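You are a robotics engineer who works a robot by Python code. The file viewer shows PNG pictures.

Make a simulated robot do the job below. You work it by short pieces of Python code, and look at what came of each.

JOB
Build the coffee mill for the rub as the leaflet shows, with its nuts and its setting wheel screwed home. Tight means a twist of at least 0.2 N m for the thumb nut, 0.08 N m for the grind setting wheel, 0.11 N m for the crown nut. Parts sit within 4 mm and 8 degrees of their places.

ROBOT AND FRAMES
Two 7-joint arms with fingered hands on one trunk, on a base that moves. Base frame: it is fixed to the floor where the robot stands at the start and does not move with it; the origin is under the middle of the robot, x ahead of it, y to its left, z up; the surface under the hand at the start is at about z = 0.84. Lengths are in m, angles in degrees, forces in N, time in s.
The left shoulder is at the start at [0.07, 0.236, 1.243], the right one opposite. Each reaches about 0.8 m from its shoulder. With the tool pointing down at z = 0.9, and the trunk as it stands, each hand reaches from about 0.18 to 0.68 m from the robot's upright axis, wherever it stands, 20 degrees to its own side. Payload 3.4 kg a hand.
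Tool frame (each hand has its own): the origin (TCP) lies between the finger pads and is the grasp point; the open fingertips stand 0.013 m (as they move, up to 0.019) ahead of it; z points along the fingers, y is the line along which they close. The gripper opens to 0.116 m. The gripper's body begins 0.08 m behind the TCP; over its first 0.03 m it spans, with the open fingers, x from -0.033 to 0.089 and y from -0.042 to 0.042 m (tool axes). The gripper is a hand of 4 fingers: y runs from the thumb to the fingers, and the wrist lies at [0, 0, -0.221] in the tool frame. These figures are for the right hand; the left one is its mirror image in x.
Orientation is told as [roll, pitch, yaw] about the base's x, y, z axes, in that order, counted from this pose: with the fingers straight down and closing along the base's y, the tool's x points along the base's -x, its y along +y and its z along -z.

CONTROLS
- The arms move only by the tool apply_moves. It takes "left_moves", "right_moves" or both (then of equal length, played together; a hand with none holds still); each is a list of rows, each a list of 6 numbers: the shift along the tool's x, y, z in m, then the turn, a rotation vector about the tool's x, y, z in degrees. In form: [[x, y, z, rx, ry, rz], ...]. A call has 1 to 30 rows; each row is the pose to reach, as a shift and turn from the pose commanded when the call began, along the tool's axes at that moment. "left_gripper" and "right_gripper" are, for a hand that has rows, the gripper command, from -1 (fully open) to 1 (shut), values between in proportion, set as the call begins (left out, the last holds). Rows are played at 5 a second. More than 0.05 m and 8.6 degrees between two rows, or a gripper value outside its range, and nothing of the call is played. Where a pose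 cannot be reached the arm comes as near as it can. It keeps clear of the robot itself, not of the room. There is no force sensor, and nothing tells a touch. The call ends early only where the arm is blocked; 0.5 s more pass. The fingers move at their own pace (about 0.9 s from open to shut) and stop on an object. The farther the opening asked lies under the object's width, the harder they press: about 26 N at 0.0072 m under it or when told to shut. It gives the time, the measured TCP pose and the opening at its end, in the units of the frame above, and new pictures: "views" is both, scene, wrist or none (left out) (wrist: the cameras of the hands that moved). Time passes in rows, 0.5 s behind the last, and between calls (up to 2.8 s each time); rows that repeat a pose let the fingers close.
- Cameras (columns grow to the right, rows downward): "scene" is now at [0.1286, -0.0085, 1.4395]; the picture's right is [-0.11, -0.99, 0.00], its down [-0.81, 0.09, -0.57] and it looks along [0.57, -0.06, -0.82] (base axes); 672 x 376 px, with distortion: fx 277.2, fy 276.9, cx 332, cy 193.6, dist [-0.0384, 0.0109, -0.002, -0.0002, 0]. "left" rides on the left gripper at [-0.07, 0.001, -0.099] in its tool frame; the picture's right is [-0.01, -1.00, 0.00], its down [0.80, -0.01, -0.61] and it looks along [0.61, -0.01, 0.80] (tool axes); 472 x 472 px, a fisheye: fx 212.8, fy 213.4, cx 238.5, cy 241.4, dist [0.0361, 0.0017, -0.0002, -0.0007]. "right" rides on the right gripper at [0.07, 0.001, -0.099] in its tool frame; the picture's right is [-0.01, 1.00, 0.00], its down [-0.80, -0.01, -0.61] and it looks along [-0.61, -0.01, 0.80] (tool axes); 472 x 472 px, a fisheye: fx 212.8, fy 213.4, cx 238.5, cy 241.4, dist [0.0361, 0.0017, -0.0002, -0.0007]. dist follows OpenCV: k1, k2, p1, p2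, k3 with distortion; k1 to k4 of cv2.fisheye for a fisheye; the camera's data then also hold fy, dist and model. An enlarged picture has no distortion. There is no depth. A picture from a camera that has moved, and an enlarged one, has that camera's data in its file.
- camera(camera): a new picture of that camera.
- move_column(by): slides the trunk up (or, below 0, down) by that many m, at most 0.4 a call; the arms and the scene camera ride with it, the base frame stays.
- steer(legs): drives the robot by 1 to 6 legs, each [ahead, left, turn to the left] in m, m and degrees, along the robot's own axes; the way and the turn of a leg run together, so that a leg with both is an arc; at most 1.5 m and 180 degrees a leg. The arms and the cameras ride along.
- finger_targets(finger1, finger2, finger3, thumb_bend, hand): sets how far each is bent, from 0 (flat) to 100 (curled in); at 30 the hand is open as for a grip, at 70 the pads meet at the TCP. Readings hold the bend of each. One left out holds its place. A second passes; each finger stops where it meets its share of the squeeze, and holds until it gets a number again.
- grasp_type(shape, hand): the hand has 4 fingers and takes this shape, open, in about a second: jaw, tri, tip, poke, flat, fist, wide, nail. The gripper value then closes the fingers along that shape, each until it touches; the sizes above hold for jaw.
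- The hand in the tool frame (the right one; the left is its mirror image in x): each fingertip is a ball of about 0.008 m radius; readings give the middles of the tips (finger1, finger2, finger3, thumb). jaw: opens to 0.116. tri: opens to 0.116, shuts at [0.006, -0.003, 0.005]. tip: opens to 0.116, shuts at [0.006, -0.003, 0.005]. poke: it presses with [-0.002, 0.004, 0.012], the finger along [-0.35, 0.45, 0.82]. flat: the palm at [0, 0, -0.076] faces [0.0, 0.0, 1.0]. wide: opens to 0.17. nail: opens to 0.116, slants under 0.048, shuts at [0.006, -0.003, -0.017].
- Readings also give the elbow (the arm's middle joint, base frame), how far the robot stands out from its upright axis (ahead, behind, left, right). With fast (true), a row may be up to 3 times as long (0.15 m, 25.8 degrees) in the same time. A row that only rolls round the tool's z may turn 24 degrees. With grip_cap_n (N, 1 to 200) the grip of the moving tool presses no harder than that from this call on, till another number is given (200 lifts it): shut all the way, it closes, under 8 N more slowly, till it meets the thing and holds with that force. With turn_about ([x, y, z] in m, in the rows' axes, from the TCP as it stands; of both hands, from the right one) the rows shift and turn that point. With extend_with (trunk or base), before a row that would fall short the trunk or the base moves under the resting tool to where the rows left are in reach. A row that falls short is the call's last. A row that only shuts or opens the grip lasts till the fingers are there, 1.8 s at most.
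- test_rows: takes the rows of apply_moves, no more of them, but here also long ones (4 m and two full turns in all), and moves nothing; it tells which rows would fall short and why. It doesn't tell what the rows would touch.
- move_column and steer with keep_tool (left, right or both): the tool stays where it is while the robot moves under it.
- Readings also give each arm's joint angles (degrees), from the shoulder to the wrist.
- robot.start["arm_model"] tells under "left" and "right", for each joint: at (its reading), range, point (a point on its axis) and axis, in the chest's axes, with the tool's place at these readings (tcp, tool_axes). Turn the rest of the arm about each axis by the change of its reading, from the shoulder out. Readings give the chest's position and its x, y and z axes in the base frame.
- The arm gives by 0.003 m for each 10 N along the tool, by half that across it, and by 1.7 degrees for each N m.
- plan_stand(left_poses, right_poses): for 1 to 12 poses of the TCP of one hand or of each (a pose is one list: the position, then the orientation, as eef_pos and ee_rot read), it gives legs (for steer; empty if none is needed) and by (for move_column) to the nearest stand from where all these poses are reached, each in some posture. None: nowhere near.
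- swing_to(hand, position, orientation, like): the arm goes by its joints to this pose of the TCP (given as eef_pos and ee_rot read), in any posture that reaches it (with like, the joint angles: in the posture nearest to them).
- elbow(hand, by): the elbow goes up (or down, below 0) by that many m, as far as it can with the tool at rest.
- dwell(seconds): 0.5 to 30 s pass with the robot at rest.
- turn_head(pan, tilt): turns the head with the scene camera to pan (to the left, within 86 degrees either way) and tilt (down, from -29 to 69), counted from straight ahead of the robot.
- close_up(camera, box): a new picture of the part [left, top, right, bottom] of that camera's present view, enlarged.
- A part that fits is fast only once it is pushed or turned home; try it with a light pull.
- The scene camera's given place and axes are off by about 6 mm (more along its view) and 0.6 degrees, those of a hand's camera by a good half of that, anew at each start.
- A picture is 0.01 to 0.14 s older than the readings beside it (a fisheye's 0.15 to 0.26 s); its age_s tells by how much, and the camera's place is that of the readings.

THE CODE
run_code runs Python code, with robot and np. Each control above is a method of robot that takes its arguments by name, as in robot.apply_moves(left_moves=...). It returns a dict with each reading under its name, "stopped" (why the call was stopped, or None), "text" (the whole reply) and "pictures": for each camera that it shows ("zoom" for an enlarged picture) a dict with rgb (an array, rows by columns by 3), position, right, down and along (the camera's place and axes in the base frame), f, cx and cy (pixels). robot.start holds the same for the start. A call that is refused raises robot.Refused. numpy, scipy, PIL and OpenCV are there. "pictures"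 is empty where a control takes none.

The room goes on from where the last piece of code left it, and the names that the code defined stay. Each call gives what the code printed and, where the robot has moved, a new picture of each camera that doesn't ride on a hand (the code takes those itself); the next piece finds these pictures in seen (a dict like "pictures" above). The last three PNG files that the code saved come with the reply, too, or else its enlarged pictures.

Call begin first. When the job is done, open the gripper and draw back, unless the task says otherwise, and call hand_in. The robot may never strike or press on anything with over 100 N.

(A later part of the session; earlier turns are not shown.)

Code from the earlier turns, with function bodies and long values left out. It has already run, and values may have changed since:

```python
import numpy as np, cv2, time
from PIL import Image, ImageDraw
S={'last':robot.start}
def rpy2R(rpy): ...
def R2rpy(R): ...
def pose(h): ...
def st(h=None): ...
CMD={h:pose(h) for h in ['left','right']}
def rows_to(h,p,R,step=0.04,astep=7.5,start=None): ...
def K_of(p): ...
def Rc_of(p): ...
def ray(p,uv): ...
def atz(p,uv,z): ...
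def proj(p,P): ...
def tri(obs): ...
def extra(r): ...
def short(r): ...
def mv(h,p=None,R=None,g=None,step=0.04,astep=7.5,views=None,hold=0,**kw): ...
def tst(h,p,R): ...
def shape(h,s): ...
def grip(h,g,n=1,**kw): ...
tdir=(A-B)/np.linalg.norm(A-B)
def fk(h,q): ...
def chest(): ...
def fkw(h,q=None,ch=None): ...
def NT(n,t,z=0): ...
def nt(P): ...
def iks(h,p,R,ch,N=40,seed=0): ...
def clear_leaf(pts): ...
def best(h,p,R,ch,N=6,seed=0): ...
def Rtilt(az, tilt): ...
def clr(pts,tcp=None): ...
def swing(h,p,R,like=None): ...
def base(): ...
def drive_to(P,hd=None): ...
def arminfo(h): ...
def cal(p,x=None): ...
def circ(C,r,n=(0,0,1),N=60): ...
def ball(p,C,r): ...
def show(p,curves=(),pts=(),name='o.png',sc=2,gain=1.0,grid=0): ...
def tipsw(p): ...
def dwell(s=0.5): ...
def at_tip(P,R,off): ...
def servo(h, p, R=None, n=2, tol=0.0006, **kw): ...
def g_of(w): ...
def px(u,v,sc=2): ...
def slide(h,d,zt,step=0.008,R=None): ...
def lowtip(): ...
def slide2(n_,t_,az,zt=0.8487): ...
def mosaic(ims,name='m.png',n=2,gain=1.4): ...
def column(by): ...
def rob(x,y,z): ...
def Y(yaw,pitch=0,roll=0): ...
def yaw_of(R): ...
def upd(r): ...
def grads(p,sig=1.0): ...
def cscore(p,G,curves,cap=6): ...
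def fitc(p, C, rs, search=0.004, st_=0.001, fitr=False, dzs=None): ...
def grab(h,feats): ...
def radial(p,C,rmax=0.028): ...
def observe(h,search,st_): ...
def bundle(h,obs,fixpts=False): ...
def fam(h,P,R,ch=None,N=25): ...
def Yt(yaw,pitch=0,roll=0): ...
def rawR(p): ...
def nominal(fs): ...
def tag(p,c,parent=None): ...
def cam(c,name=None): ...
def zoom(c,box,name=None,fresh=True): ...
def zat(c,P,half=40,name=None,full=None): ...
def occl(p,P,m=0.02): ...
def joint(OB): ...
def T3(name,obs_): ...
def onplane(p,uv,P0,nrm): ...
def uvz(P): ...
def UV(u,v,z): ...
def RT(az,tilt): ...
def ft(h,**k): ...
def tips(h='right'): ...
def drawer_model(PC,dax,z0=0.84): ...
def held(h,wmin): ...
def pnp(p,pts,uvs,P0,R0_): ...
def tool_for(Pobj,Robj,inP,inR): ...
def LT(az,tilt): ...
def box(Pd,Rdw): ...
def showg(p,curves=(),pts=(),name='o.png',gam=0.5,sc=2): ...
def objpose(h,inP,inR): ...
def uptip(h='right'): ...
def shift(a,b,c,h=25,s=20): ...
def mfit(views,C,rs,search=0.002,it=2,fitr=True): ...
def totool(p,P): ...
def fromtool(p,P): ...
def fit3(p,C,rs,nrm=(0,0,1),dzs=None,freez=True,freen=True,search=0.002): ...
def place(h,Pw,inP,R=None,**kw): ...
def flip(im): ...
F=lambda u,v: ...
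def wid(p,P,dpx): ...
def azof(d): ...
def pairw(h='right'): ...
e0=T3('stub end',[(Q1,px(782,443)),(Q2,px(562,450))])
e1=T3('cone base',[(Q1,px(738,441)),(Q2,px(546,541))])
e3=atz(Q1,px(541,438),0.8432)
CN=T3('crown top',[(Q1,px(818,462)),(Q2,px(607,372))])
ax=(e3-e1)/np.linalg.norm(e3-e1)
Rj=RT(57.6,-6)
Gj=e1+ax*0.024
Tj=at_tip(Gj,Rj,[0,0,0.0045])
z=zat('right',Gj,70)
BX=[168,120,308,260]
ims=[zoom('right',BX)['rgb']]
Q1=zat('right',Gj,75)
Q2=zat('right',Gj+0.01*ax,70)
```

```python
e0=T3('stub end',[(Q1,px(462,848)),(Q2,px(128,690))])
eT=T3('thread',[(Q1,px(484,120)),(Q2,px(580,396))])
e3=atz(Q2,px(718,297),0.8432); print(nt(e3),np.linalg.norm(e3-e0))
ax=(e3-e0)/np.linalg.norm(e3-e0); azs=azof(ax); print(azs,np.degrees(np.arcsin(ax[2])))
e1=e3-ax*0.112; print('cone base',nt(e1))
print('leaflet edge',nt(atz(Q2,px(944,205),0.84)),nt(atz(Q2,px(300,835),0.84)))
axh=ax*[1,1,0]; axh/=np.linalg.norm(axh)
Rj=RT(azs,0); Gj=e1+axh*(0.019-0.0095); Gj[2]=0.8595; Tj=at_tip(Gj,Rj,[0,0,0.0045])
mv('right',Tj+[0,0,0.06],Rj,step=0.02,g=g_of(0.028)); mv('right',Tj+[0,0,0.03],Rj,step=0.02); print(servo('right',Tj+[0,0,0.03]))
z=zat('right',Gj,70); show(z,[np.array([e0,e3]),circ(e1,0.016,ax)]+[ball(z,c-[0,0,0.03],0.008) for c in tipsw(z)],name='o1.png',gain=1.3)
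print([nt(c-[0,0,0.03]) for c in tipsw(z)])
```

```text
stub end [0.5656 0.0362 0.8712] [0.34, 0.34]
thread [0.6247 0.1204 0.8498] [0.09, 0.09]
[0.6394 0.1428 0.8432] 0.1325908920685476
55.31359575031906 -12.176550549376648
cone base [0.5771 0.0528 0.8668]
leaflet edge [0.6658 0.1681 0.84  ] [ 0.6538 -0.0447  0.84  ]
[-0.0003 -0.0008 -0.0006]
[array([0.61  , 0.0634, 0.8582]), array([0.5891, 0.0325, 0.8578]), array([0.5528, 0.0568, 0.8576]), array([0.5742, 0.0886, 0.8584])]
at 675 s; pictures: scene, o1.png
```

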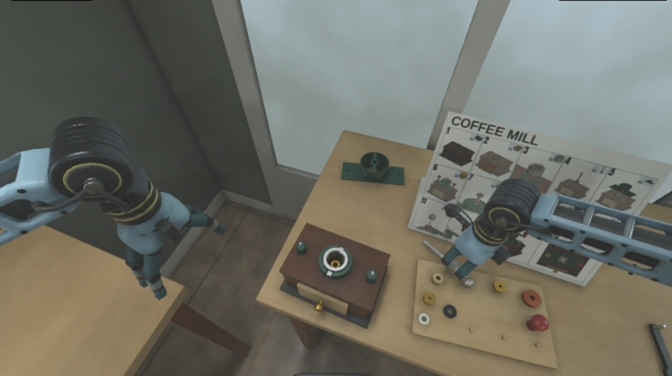

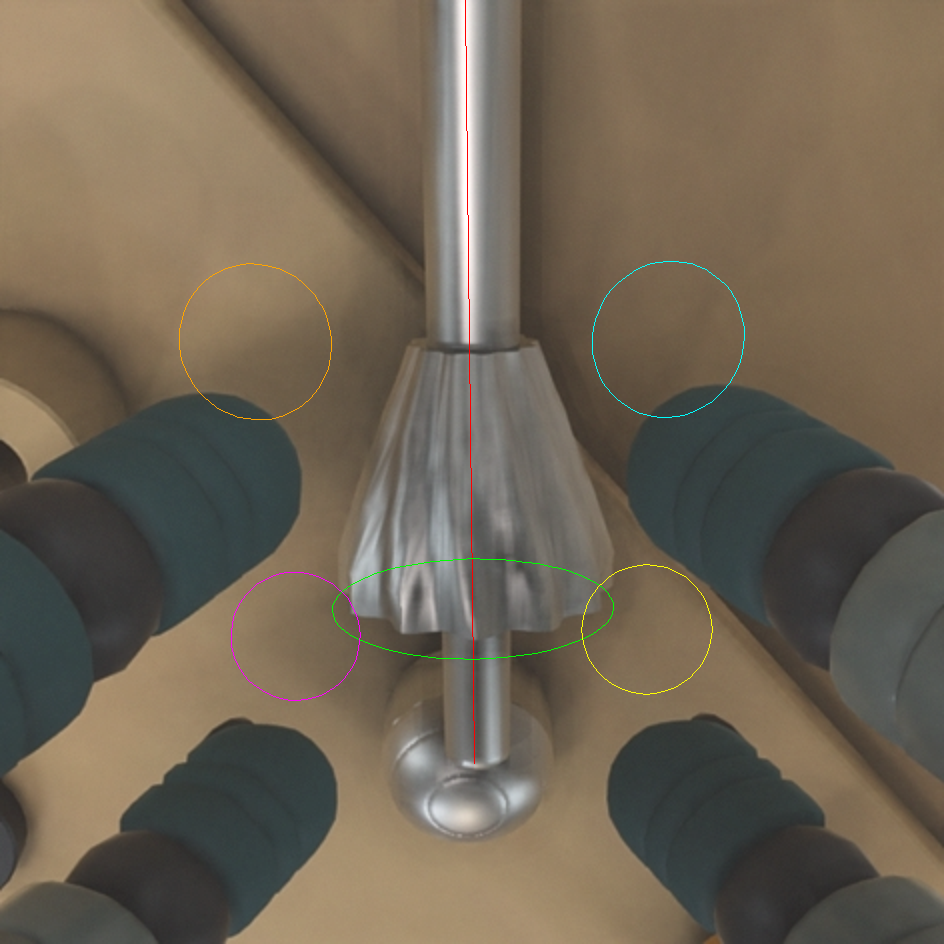

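```python
mv('right',CMD['right'][0]-[0,0,0.028]+0.0022*axh+0.0005*Rj[:,1],step=0.007); dwell(); print(nt(pose('right')[0]))
grip('right',g_of(0.014),5,grip_cap_n=6); dwell(); tips()
BX=[158,120,318,280]; ims=[zoom('right',BX)['rgb']]
def cage(n_,t_,az,zc,step=0.005):
    R=RT(az,0); T=NT(n_,t_,zc)+R@np.array([0.0095,0,-0.0045]); off=np.clip(CMD['right'][0]-pose('right')[0],-0.003,0.003)
    mv('right',T+off,R,step=step,astep=2.5); dwell(); print(nt(pose('right')[0]),pairw(),S['last']['right_grip_width']); ims.append(zoom('right',BX)['rgb'])
cage(0.592,0.068,63,0.860)
cage(0.608,0.082,77,0.860)
mosaic(ims,n=3)
```

```text
[0.5828 0.0636 0.8655]
right w 0.014 [66.0, 68.0, 68.0, 64.0] [[0.0188, 0.0142, 0.0042], [-0.019, 0.0111, 0.0041], [-0.019, -0.0123, 0.0044], [0.019, -0.0149, 0.0043]]
[0.5962 0.0754 0.8661] 0.0133 0.0128
[0.6096 0.0899 0.8635] 0.0138 0.0145
at 684 s; pictures: scene, m.png
```

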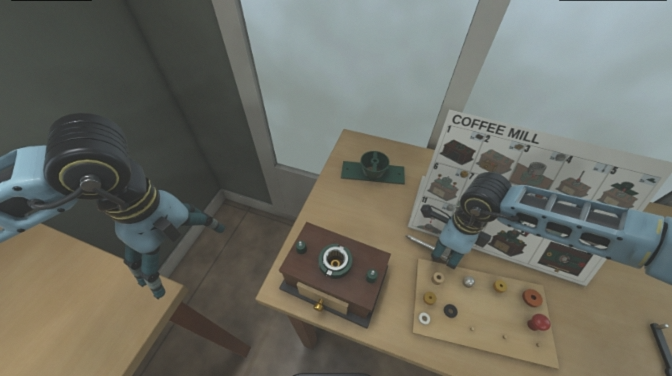

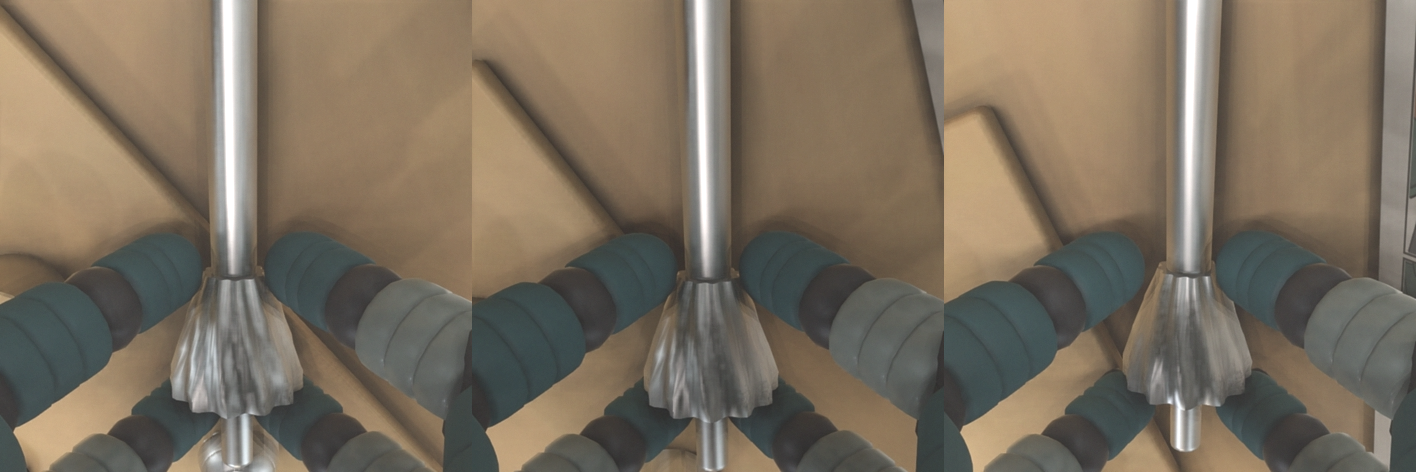

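```python
ims=[]
cage(0.619,0.105,88,0.8585)
cage(0.620,0.125,90,0.8535)
cage(0.622,0.19,90,0.8535,0.007)
cage(0.655,0.255,90,0.8535,0.007)
grip('right',g_of(0.04),3); mv('right',CMD['right'][0]+[0,0,0.05]+0.04*tdir,step=0.01); dwell(0.7)
Q1=zoom('right',[148,90,328,270]); ims.append(Q1['rgb'])
mv('right',NT(0.60,0.31,0.94),RT(150,-10)); dwell(0.7)
Q2=zat('right',NT(0.655,0.30,0.85),70); ims.append(Q2['rgb'])
mosaic(ims[:4],n=4); show(Q1,name='o1.png',gain=1.3); show(Q2,name='o2.png',gain=1.3)
```

```text
[0.6208 0.1159 0.8614] 0.0138 0.0141
[0.6199 0.1338 0.8592] 0.0138 0.0135
[0.6207 0.201  0.8607] 0.015100000000000002 0.0142
[0.6569 0.2638 0.856 ] 0.014199999999999997 0.0142
at 702 s; pictures: scene, m.png, o1.png, o2.png
```

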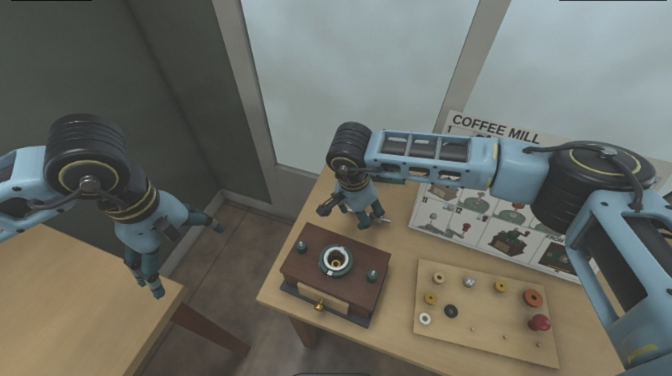

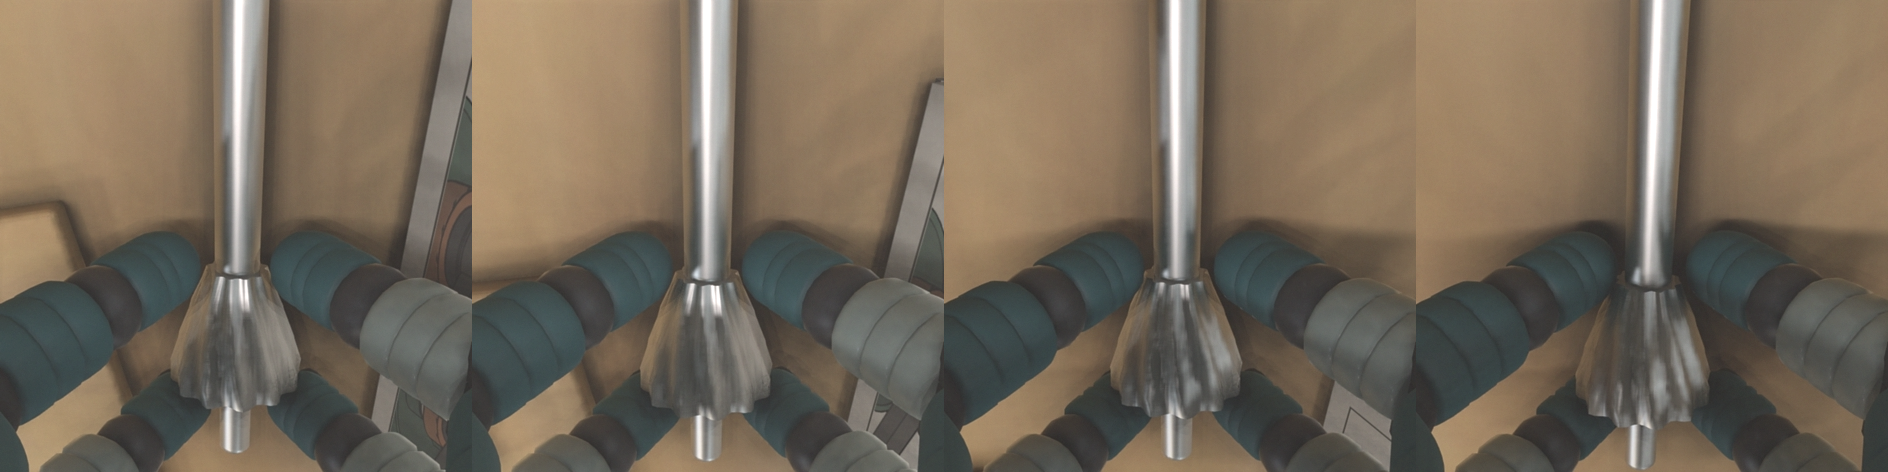

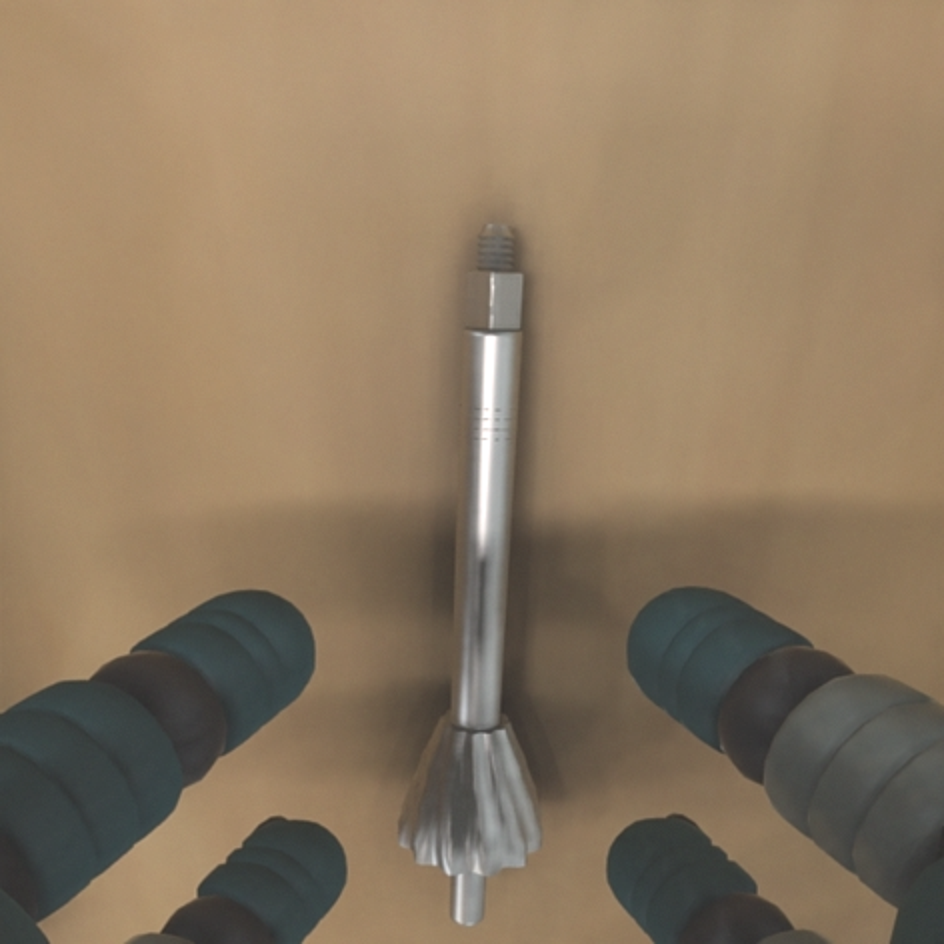

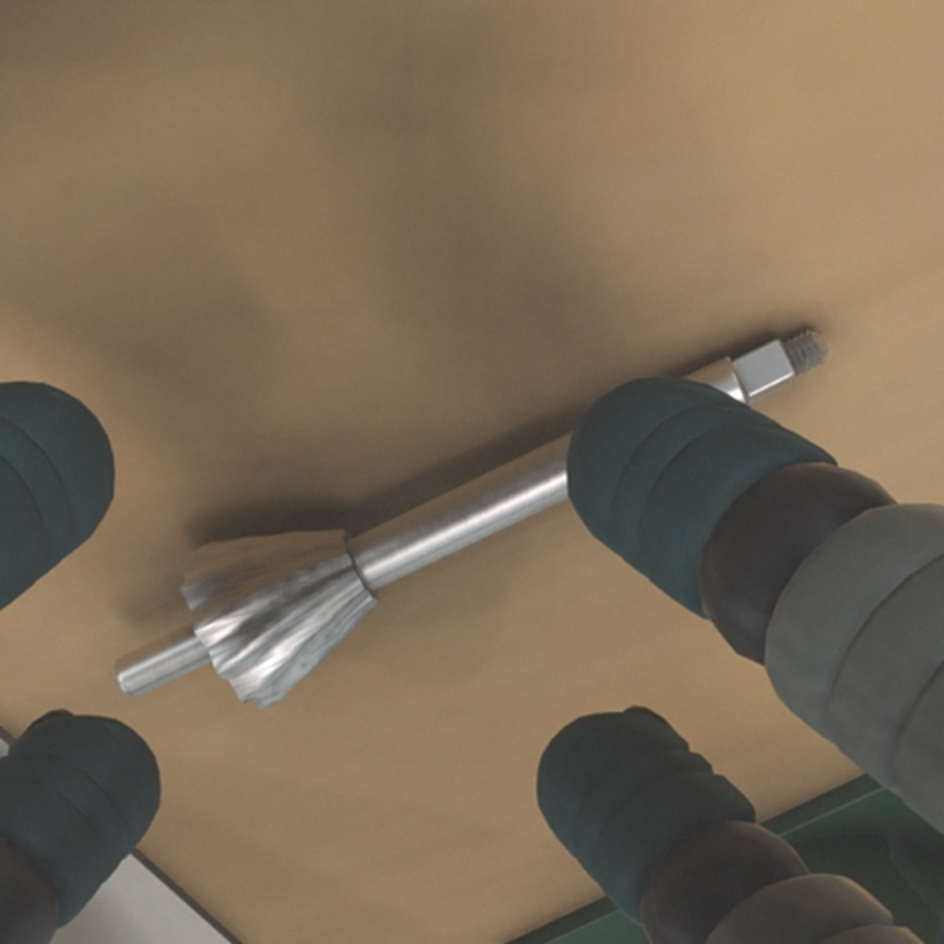

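```python
e0=T3('stub end',[(Q1,px(467,922)),(Q2,px(122,680))]); e3=T3('top',[(Q1,px(497,225)),(Q2,px(825,344))])
print(np.linalg.norm(e3-e0)); e3=atz(Q1,px(497,225),0.8435); e0=atz(Q1,px(467,922),0.858)
ax=(e3-e0)/np.linalg.norm(e3-e0); azs=azof(ax); print(azs,np.degrees(np.arcsin(ax[2])),nt(e0),nt(e3))
NZ=-0.0176
Rj=RT(azs,-6.3); Gj=e3-0.045*ax; Tj=at_tip(Gj,Rj,[0,0,NZ+0.004])
shape('right','nail'); grip('right',g_of(0.022),3)
mv('right',Tj+[0,0,0.05],Rj,step=0.02); mv('right',Tj+[0,0,0.012],Rj,step=0.012); print(servo('right',Tj+[0,0,0.012])); arminfo('right')
z=zat('right',Gj,80); show(z,[np.array([e0,e3])]+[ball(z,c-[0,0,0.012],0.008) for c in tipsw(z)],name='o1.png',gain=1.3)
print([nt(c-[0,0,0.012]) for c in tipsw(z)])
```

```text
stub end [0.6531 0.2311 0.8599] [0.54, 0.54]
top [0.6604 0.3633 0.845 ] [0.02, 0.02]
0.13321593974000856
86.87430868061956 -6.134208772409657 [0.6531 0.2285 0.858 ] [0.6605 0.3632 0.8435]
[-0.0005  0.001   0.0002]
tcp [0.6571 0.3178 0.847 ] wrist [0.6559 0.3393 1.0686] elbow [0.5119 0.0885 1.1648] clr 0.171 [68.8, 6.9, -92.5, 49.9, -105.9, 78.5, -110.4]
[array([0.6777, 0.3377, 0.8518]), array([0.6745, 0.2997, 0.8556]), array([0.6367, 0.3015, 0.8554]), array([0.6396, 0.3396, 0.852 ])]
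at 712 s; pictures: scene, o1.png
```

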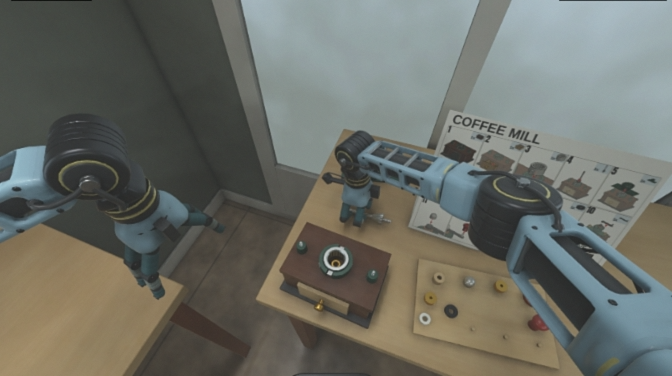

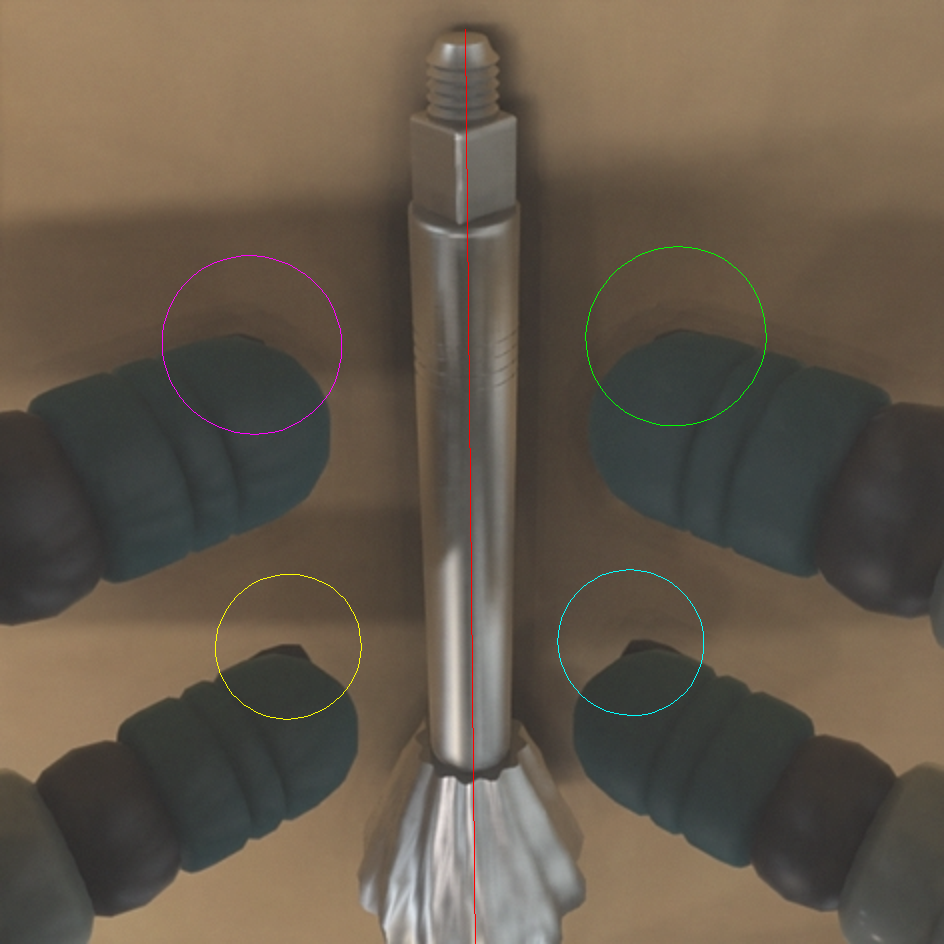

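```python
def down(h,dz,stepc=0.0015,lagmax=0.0015,verbose=True):
    # go down in small steps till the hand lags behind its command
    dwell(0.5); off0=CMD[h][0][2]-pose(h)[0][2]; done=0
    while done<dz-1e-6:
        s_=min(stepc,dz-done); mv(h,CMD[h][0]-[0,0,s_]); done+=s_
        lag=off0-(CMD[h][0][2]-pose(h)[0][2])
        if verbose: print(f'  z {pose(h)[0][2]:.4f} lag {lag*1000:.1f}',end=';')
        if lag>lagmax: break
    if verbose: print()
    return lag
mv('right',CMD['right'][0]-[0,0,0.010],step=0.005); down('right',0.007,0.001,0.0018)
grip('right',1,9,grip_cap_n=6); dwell(); tips()
BX=[158,130,318,290]
ims=[zoom('right',BX)['rgb']]
mv('right',CMD['right'][0]+[0,0,0.008],step=0.004); dwell(); tips(); ims.append(zoom('right',BX)['rgb'])
dwell(6); tips(); ims.append(zoom('right',BX)['rgb']); mosaic(ims,n=3)
```

```text
z 0.8360 lag 0.4;  z 0.8351 lag 0.5;  z 0.8348 lag 1.2;  z 0.8344 lag 1.8;
right w 0.0057 [73.0, 74.0, 73.0, 50.0] [[0.0196, 0.0112, -0.0183], [-0.0185, 0.0108, -0.0185], [-0.0188, -0.0111, -0.0186], [0.019, -0.009, -0.0178]]
right w 0.0002 [76.0, 76.0, 76.0, 53.0] [[0.0184, 0.0065, -0.019], [-0.0193, 0.0066, -0.0177], [-0.0186, -0.0065, -0.0178], [0.0192, -0.0074, -0.0178]]
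right w 0.0002 [76.0, 76.0, 76.0, 53.0] [[0.0192, 0.0061, -0.0192], [-0.0184, 0.0053, -0.0198], [-0.0188, -0.0076, -0.0185], [0.0192, -0.0074, -0.0178]]
at 725 s; pictures: scene, m.png
```

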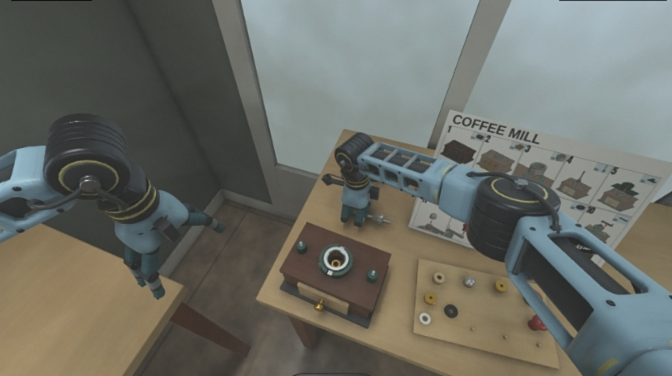

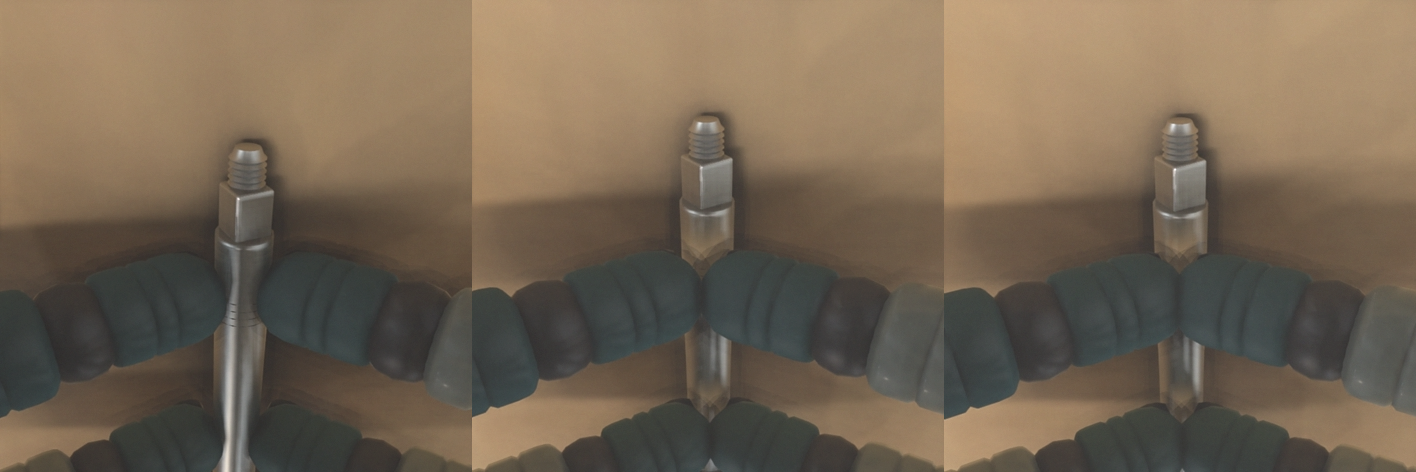

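```python
grip('right',g_of(0.024),3); mv('right',CMD['right'][0]+[0,0,0.05],step=0.012)
shape('right','jaw'); grip('right',g_of(0.022),3)
Rj=RT(azs,0); Gj=e3-0.0535*ax; Gj[2]=0.8505; Tj=at_tip(Gj,Rj,[0,0,0.0045])
mv('right',Tj+[0,0,0.018],Rj,step=0.012); print(servo('right',Tj+[0,0,0.018]))
z=zat('right',Gj,80); show(z,[np.array([e0,e3]),circ(e3-0.082*ax,0.008,ax)]+[ball(z,c-[0,0,0.018],0.008) for c in tipsw(z)],name='o1.png',gain=1.3)
```

```text
[0.0016 0.0009 0.0008]
at 735 s; pictures: scene, o1.png
```

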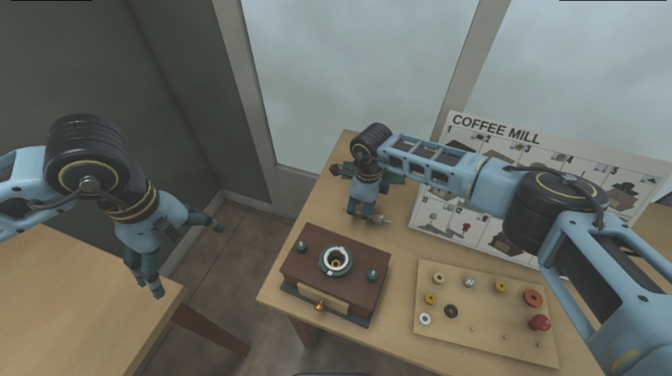

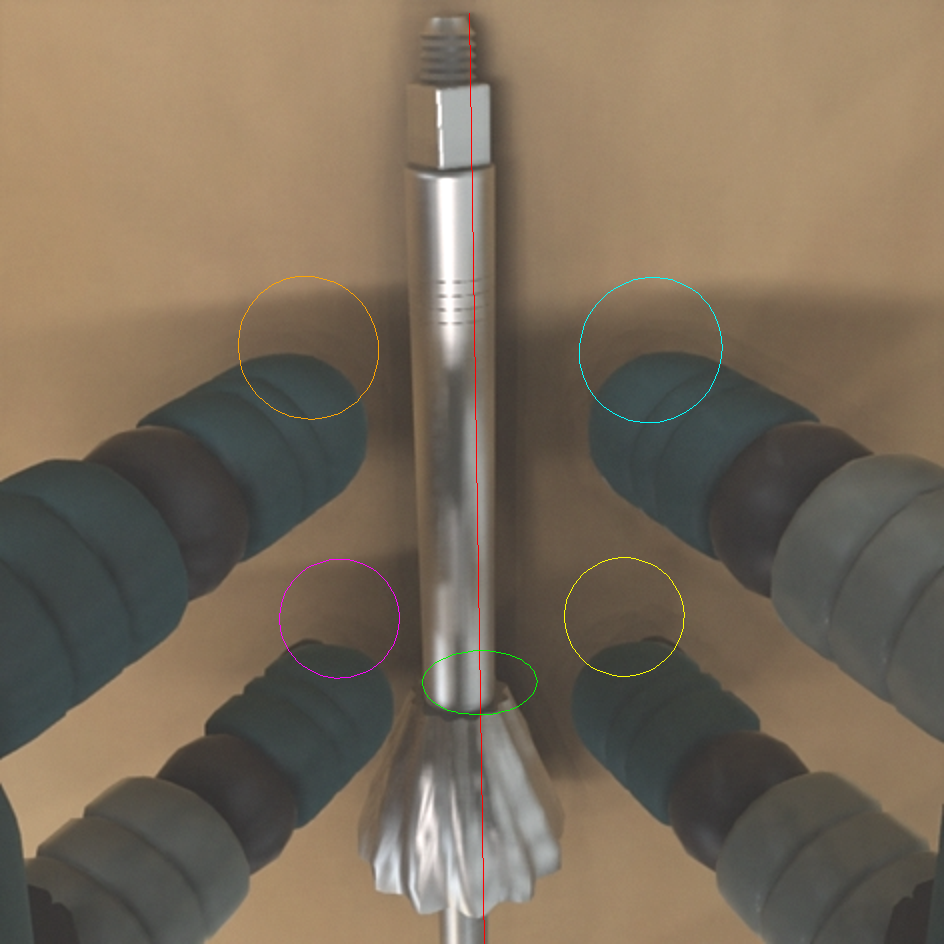

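```python
mv('right',CMD['right'][0]-0.0028*Rj[:,1]-0.001*Rj[:,0]-[0,0,0.016],step=0.006); down('right',0.007,0.001,0.0013)
BX=[158,110,318,270]
grip('right',1,7,grip_cap_n=12); dwell(); tips(); q0=zoom('right',BX)
ft('right',finger1=62,thumb_bend=62); tips()
mv('right',CMD['right'][0]+[0,0,0.0045],step=0.0015); dwell(); tips(); print(pose('right')[0]); q1=zoom('right',BX)
def stem_overlay(q,zs=(0.0005,0.0045,0.0085)):
    return [np.array([fromtool(q,[0.0535,y,z_]) for y in (-0.008,0.008)]) for z_ in zs]+[ball(q,c,0.008) for c in tipsw(q)]
mosaic([show(q,stem_overlay(q),name=None,sc=1,gain=1.4) for q in (q0,q1)],gain=1)
```

```text
z 0.8571 lag 1.1;  z 0.8552 lag 0.2;  z 0.8536 lag -0.4;  z 0.8544 lag 1.4;
right w 0.0068 [69.0, 69.0, 69.0, 68.0] [[0.0187, 0.0114, 0.0041], [-0.019, 0.0104, 0.0037], [-0.019, -0.0106, 0.0041], [0.0191, -0.0094, 0.0039]]
right w 0.0218 [63.0, 69.0, 69.0, 62.0] [[0.0191, 0.0198, 0.0026], [-0.019, 0.0104, 0.0037], [-0.0193, -0.0107, 0.004], [0.0194, -0.0181, 0.0037]]
right w 0.0222 [63.0, 69.0, 68.0, 62.0] [[0.0191, 0.0198, 0.0026], [-0.019, 0.0104, 0.0037], [-0.0193, -0.0107, 0.004], [0.0194, -0.0181, 0.0037]]
[0.7214 0.0526 0.8574]
at 745 s; pictures: scene, m.png
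```

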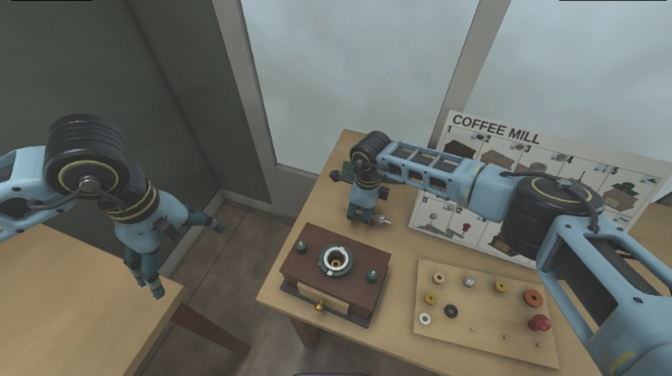

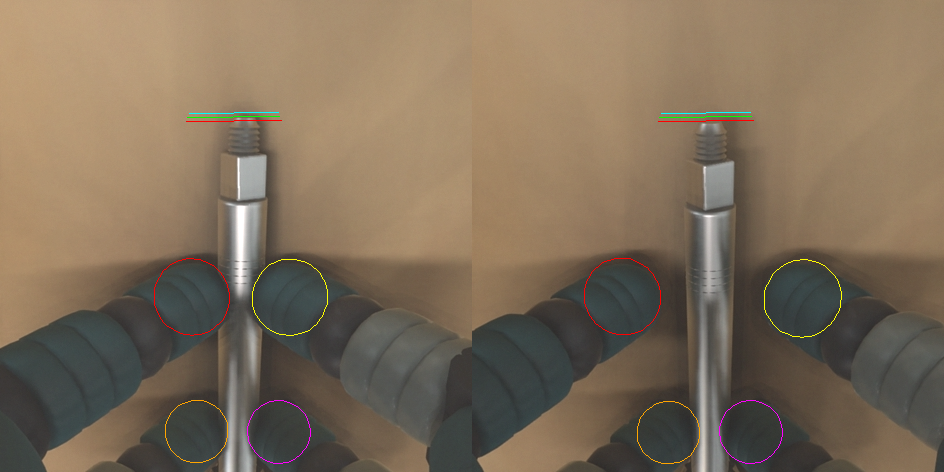

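```python
mv('left',NT(0.52,0.56,1.0),Y(95,10)); mv('left',NT(0.585,0.50,0.885),Y(108,45)); dwell(0.7); st('left')
P_,R_=pose('right'); zl=zat('left',P_+R_@[0.019,0,0.004],35)
rt=[P_+R_@t_ for t_ in np.array(S['last']['right_fingertips'])]
Image.fromarray(flip(show(zl,[ball(zl,c,0.008) for c in rt]+[np.array([P_+R_@[x_,0,0.004] for x_ in (-0.08,0.0535)])],name=None,gain=1.7))).save('o1.png')
```

```text
left [0.7245, 0.257, 0.8868] [-0.1, 44.6, 86.9] w 0.116 jaw bend [30.0, 30.0, 30.0, 30.0] J [42.6, 31.3, -47.4, 64.7, -86.0, 72.6, 8.4]
t 749.4 stopped None chest [0.1909, 0.1445, 1.2646] base [0.1876, 0.1448, -1.0]
at 749 s; pictures: scene, o1.png
```

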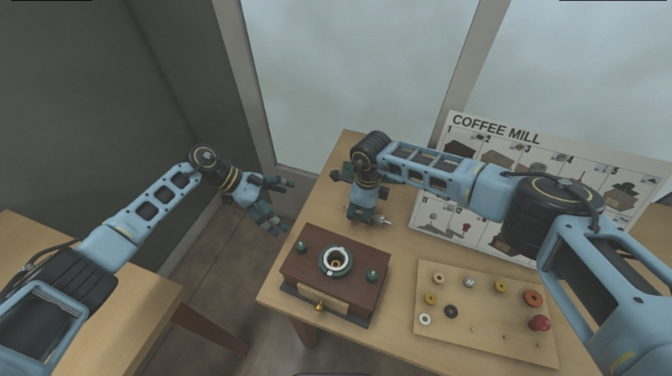

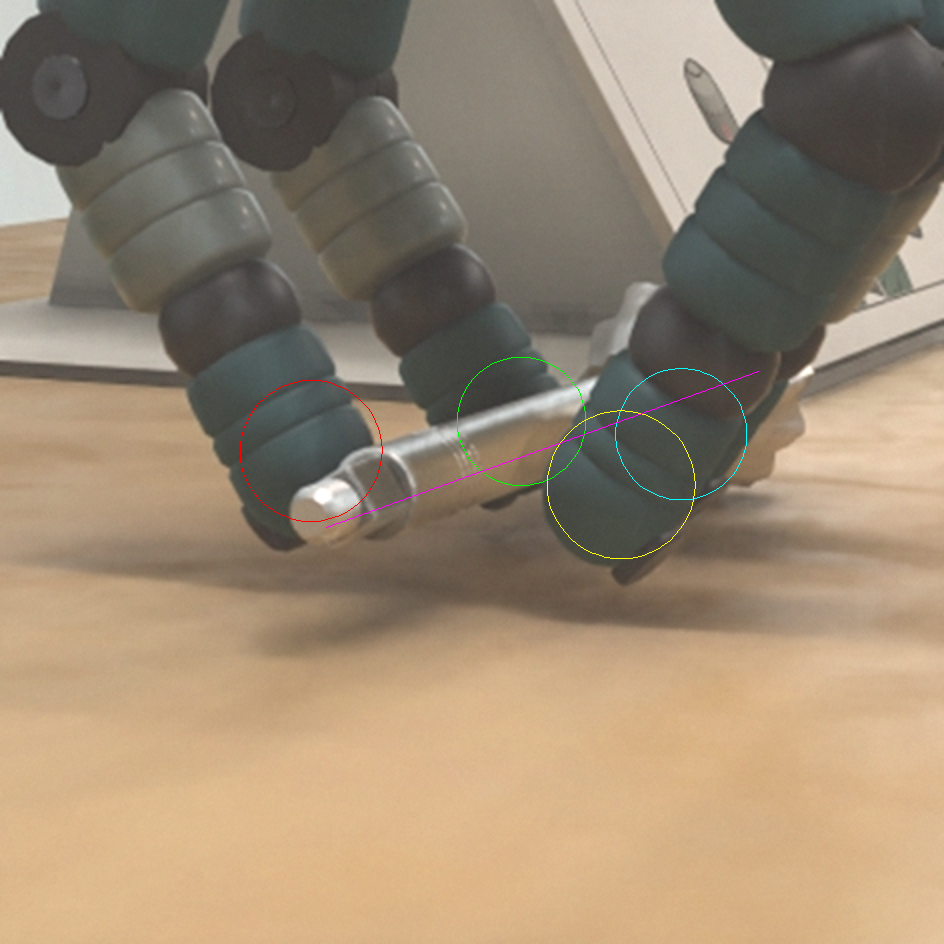

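```python
mv('right',CMD['right'][0]-[0,0,0.001]); grip('right',1,6,grip_cap_n=12); dwell(); tips()
def side(h=35):
    P_,R_=pose('right'); zl=zat('left',P_+R_@[0.01,0,0.004],h)
    return flip(show(zl,[np.array([P_+R_@[x_,0,0.004] for x_ in (-0.08,0.0535)])],name=None,gain=1.6,sc=1))
ims=[side()]; q=[zoom('right',BX)['rgb']*1.4]
mv('right',CMD['right'][0]+[0,0,0.010],step=0.003); dwell(); tips(); ims.append(side()); q.append(zoom('right',BX)['rgb']*1.4)
dwell(10); tips(); ims.append(side()); q.append(zoom('right',BX)['rgb']*1.4); mosaic(ims+q,n=3,gain=1)
```

```text
right w 0.0047 [69.0, 68.0, 69.0, 69.0] [[0.0184, 0.0103, 0.0041], [-0.0194, 0.0107, 0.0042], [-0.0194, -0.0098, 0.0038], [0.019, -0.0061, 0.0045]]
right w 0.0 [71.0, 72.0, 72.0, 70.0] [[0.0185, 0.0056, 0.0046], [-0.0193, 0.0039, 0.0046], [-0.0188, -0.0044, 0.0033], [0.0191, -0.0032, 0.003]]
right w 0.0 [71.0, 72.0, 72.0, 70.0] [[0.0189, 0.0059, 0.0046], [-0.0193, 0.0044, 0.0042], [-0.0188, -0.0044, 0.0033], [0.0191, -0.0032, 0.003]]
at 764 s; pictures: scene, m.png
```

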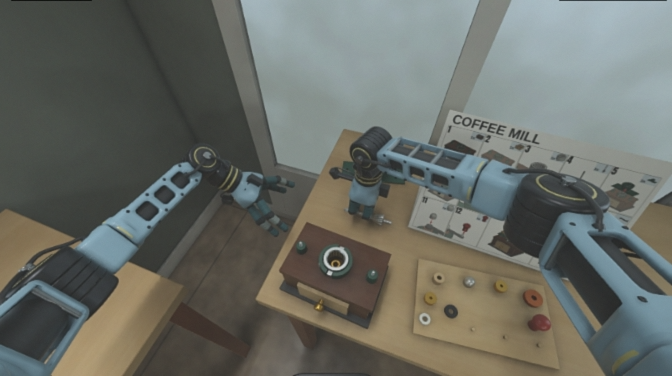

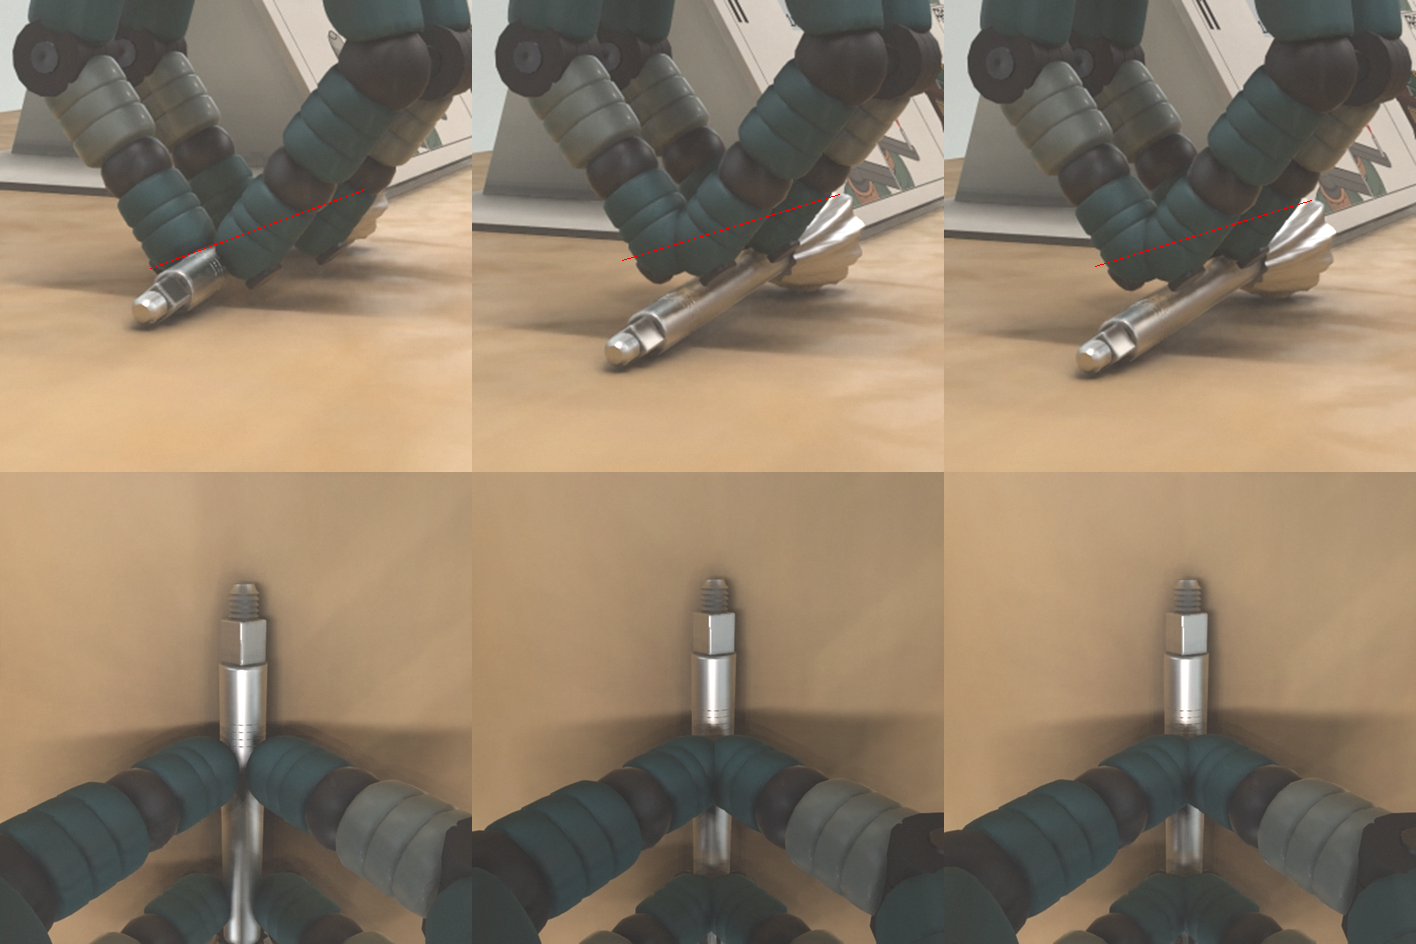

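```python
def stem_center(z):
    # lateral place of the bright stem in the tool frame, from the top end and shoulder in the picture
    return None
grip('right',g_of(0.022),3); mv('right',CMD['right'][0]+[0,0,0.004]); dwell(0.7)
z=zoom('right',[158,100,318,260]); P_,R_=z['tcp']
dz=P_[2]-0.855
show(z,[np.array([P_+R_@[-0.08,0,0.0045-0.0074]-[0,0,dz],P_+R_@[0.0535,0,0.0045+0.007]-[0,0,dz]]),circ(P_+R_@[-0.0285,0,0.0025]-[0,0,dz],0.008,R_[:,0])]+[ball(z,c-[0,0,dz],0.008) for c in tipsw(z)],name='o1.png',gain=1.3); print(dz)
```

```text
0.01639168535831037
at 767 s; pictures: scene, o1.png
```

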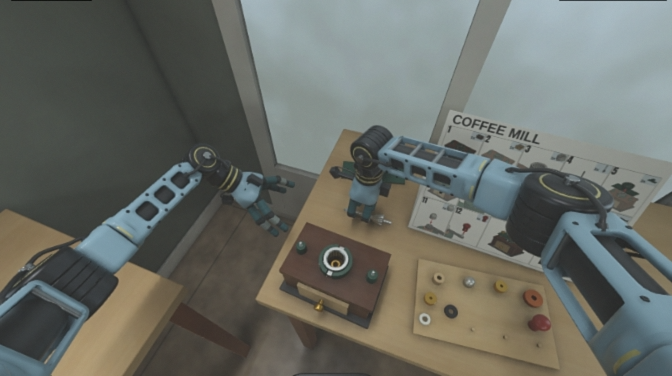

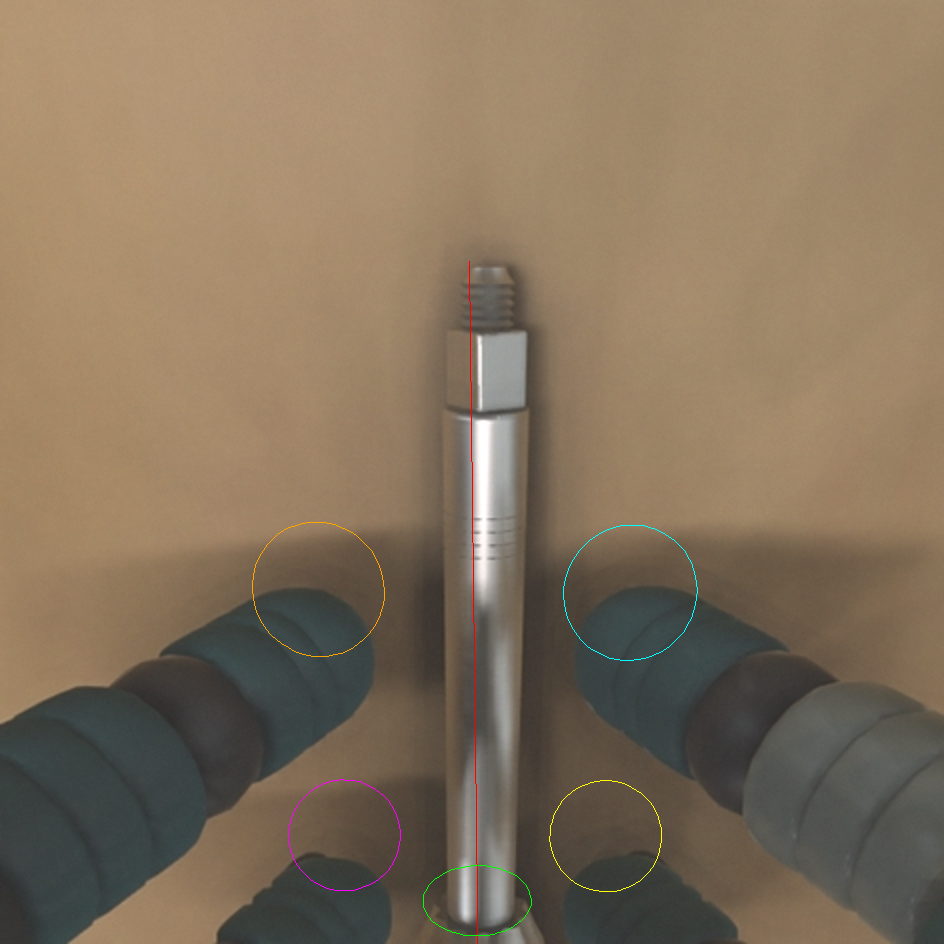

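```python
mv('right',CMD['right'][0]+0.0008*Rj[:,1]-[0,0,0.014],step=0.006); down('right',0.006,0.001,0.0013)
grip('right',1,7,grip_cap_n=14); dwell(); tips()
ft('right',finger1=64,thumb_bend=63); tips()
mv('right',CMD['right'][0]+[0,0,0.0038],step=0.0015); dwell(); tips(); print(pose('right')[0]); ims=[side()]; q=[zoom('right',BX)['rgb']*1.4]
ft('right',finger1=78,thumb_bend=78); dwell(); tips(); ims.append(side()); q.append(zoom('right',BX)['rgb']*1.4)
mosaic(ims+q,n=2,gain=1)
```

```text
z 0.8564 lag -1.1;  z 0.8558 lag -0.7;  z 0.8552 lag -0.3;  z 0.8544 lag -0.1;  z 0.8543 lag 0.8;  z 0.8542 lag 1.7;
right w 0.0074 [69.0, 69.0, 69.0, 68.0] [[0.02, 0.0101, 0.004], [-0.0185, 0.0097, 0.0041], [-0.019, -0.0092, 0.0041], [0.019, -0.0088, 0.0027]]
right w 0.018 [65.0, 69.0, 69.0, 63.0] [[0.0179, 0.016, 0.0036], [-0.0185, 0.0097, 0.0041], [-0.019, -0.0092, 0.0041], [0.0193, -0.0152, 0.0034]]
right w 0.0178 [65.0, 69.0, 69.0, 63.0] [[0.0179, 0.016, 0.0036], [-0.0185, 0.0097, 0.0041], [-0.019, -0.0092, 0.0041], [0.019, -0.0157, 0.0036]]
[0.7235 0.0523 0.854 ]
right w 0.0052 [67.0, 68.0, 69.0, 69.0] [[0.019, 0.0132, 0.0044], [-0.0187, 0.0113, 0.0053], [-0.0189, -0.0098, 0.0046], [0.0183, -0.0068, 0.0034]]
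at 778 s; pictures: scene, m.png
```

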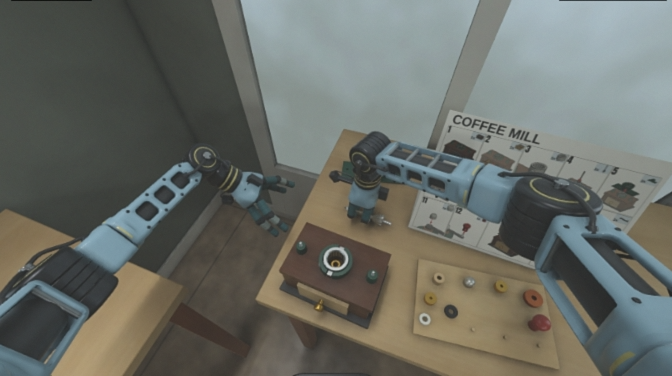

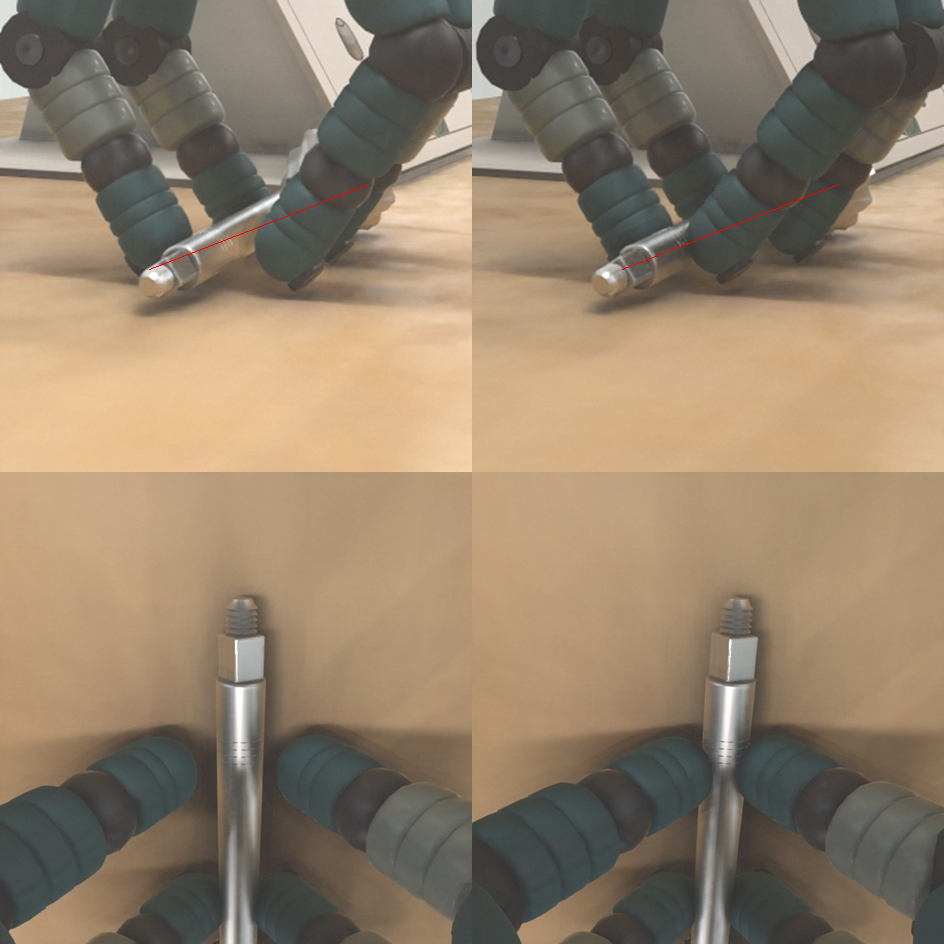

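```python
ims=[];q=[]
mv('right',CMD['right'][0]+[0,0,0.005],step=0.002); dwell(); tips(); ims.append(side()); q.append(zoom('right',BX)['rgb']*1.4)
mv('right',CMD['right'][0]+[0,0,0.006],step=0.002); dwell(); tips(); ims.append(side()); q.append(zoom('right',BX)['rgb']*1.4)
dwell(10); tips(); ims.append(side()); q.append(zoom('right',BX)['rgb']*1.4); mosaic(ims+q,n=3,gain=1)
```

```text
right w 0.0052 [67.0, 68.0, 68.0, 69.0] [[0.019, 0.0132, 0.0044], [-0.0187, 0.0113, 0.0053], [-0.0189, -0.0098, 0.0046], [0.0183, -0.0068, 0.0034]]
right w 0.0052 [67.0, 68.0, 68.0, 69.0] [[0.019, 0.0132, 0.0044], [-0.0187, 0.0113, 0.0053], [-0.0189, -0.0098, 0.0046], [0.0183, -0.0068, 0.0034]]
right w 0.0052 [67.0, 68.0, 68.0, 69.0] [[0.019, 0.0132, 0.0044], [-0.0187, 0.0113, 0.0053], [-0.0189, -0.0098, 0.0046], [0.0183, -0.0068, 0.0034]]
at 791 s; pictures: scene, m.png
```

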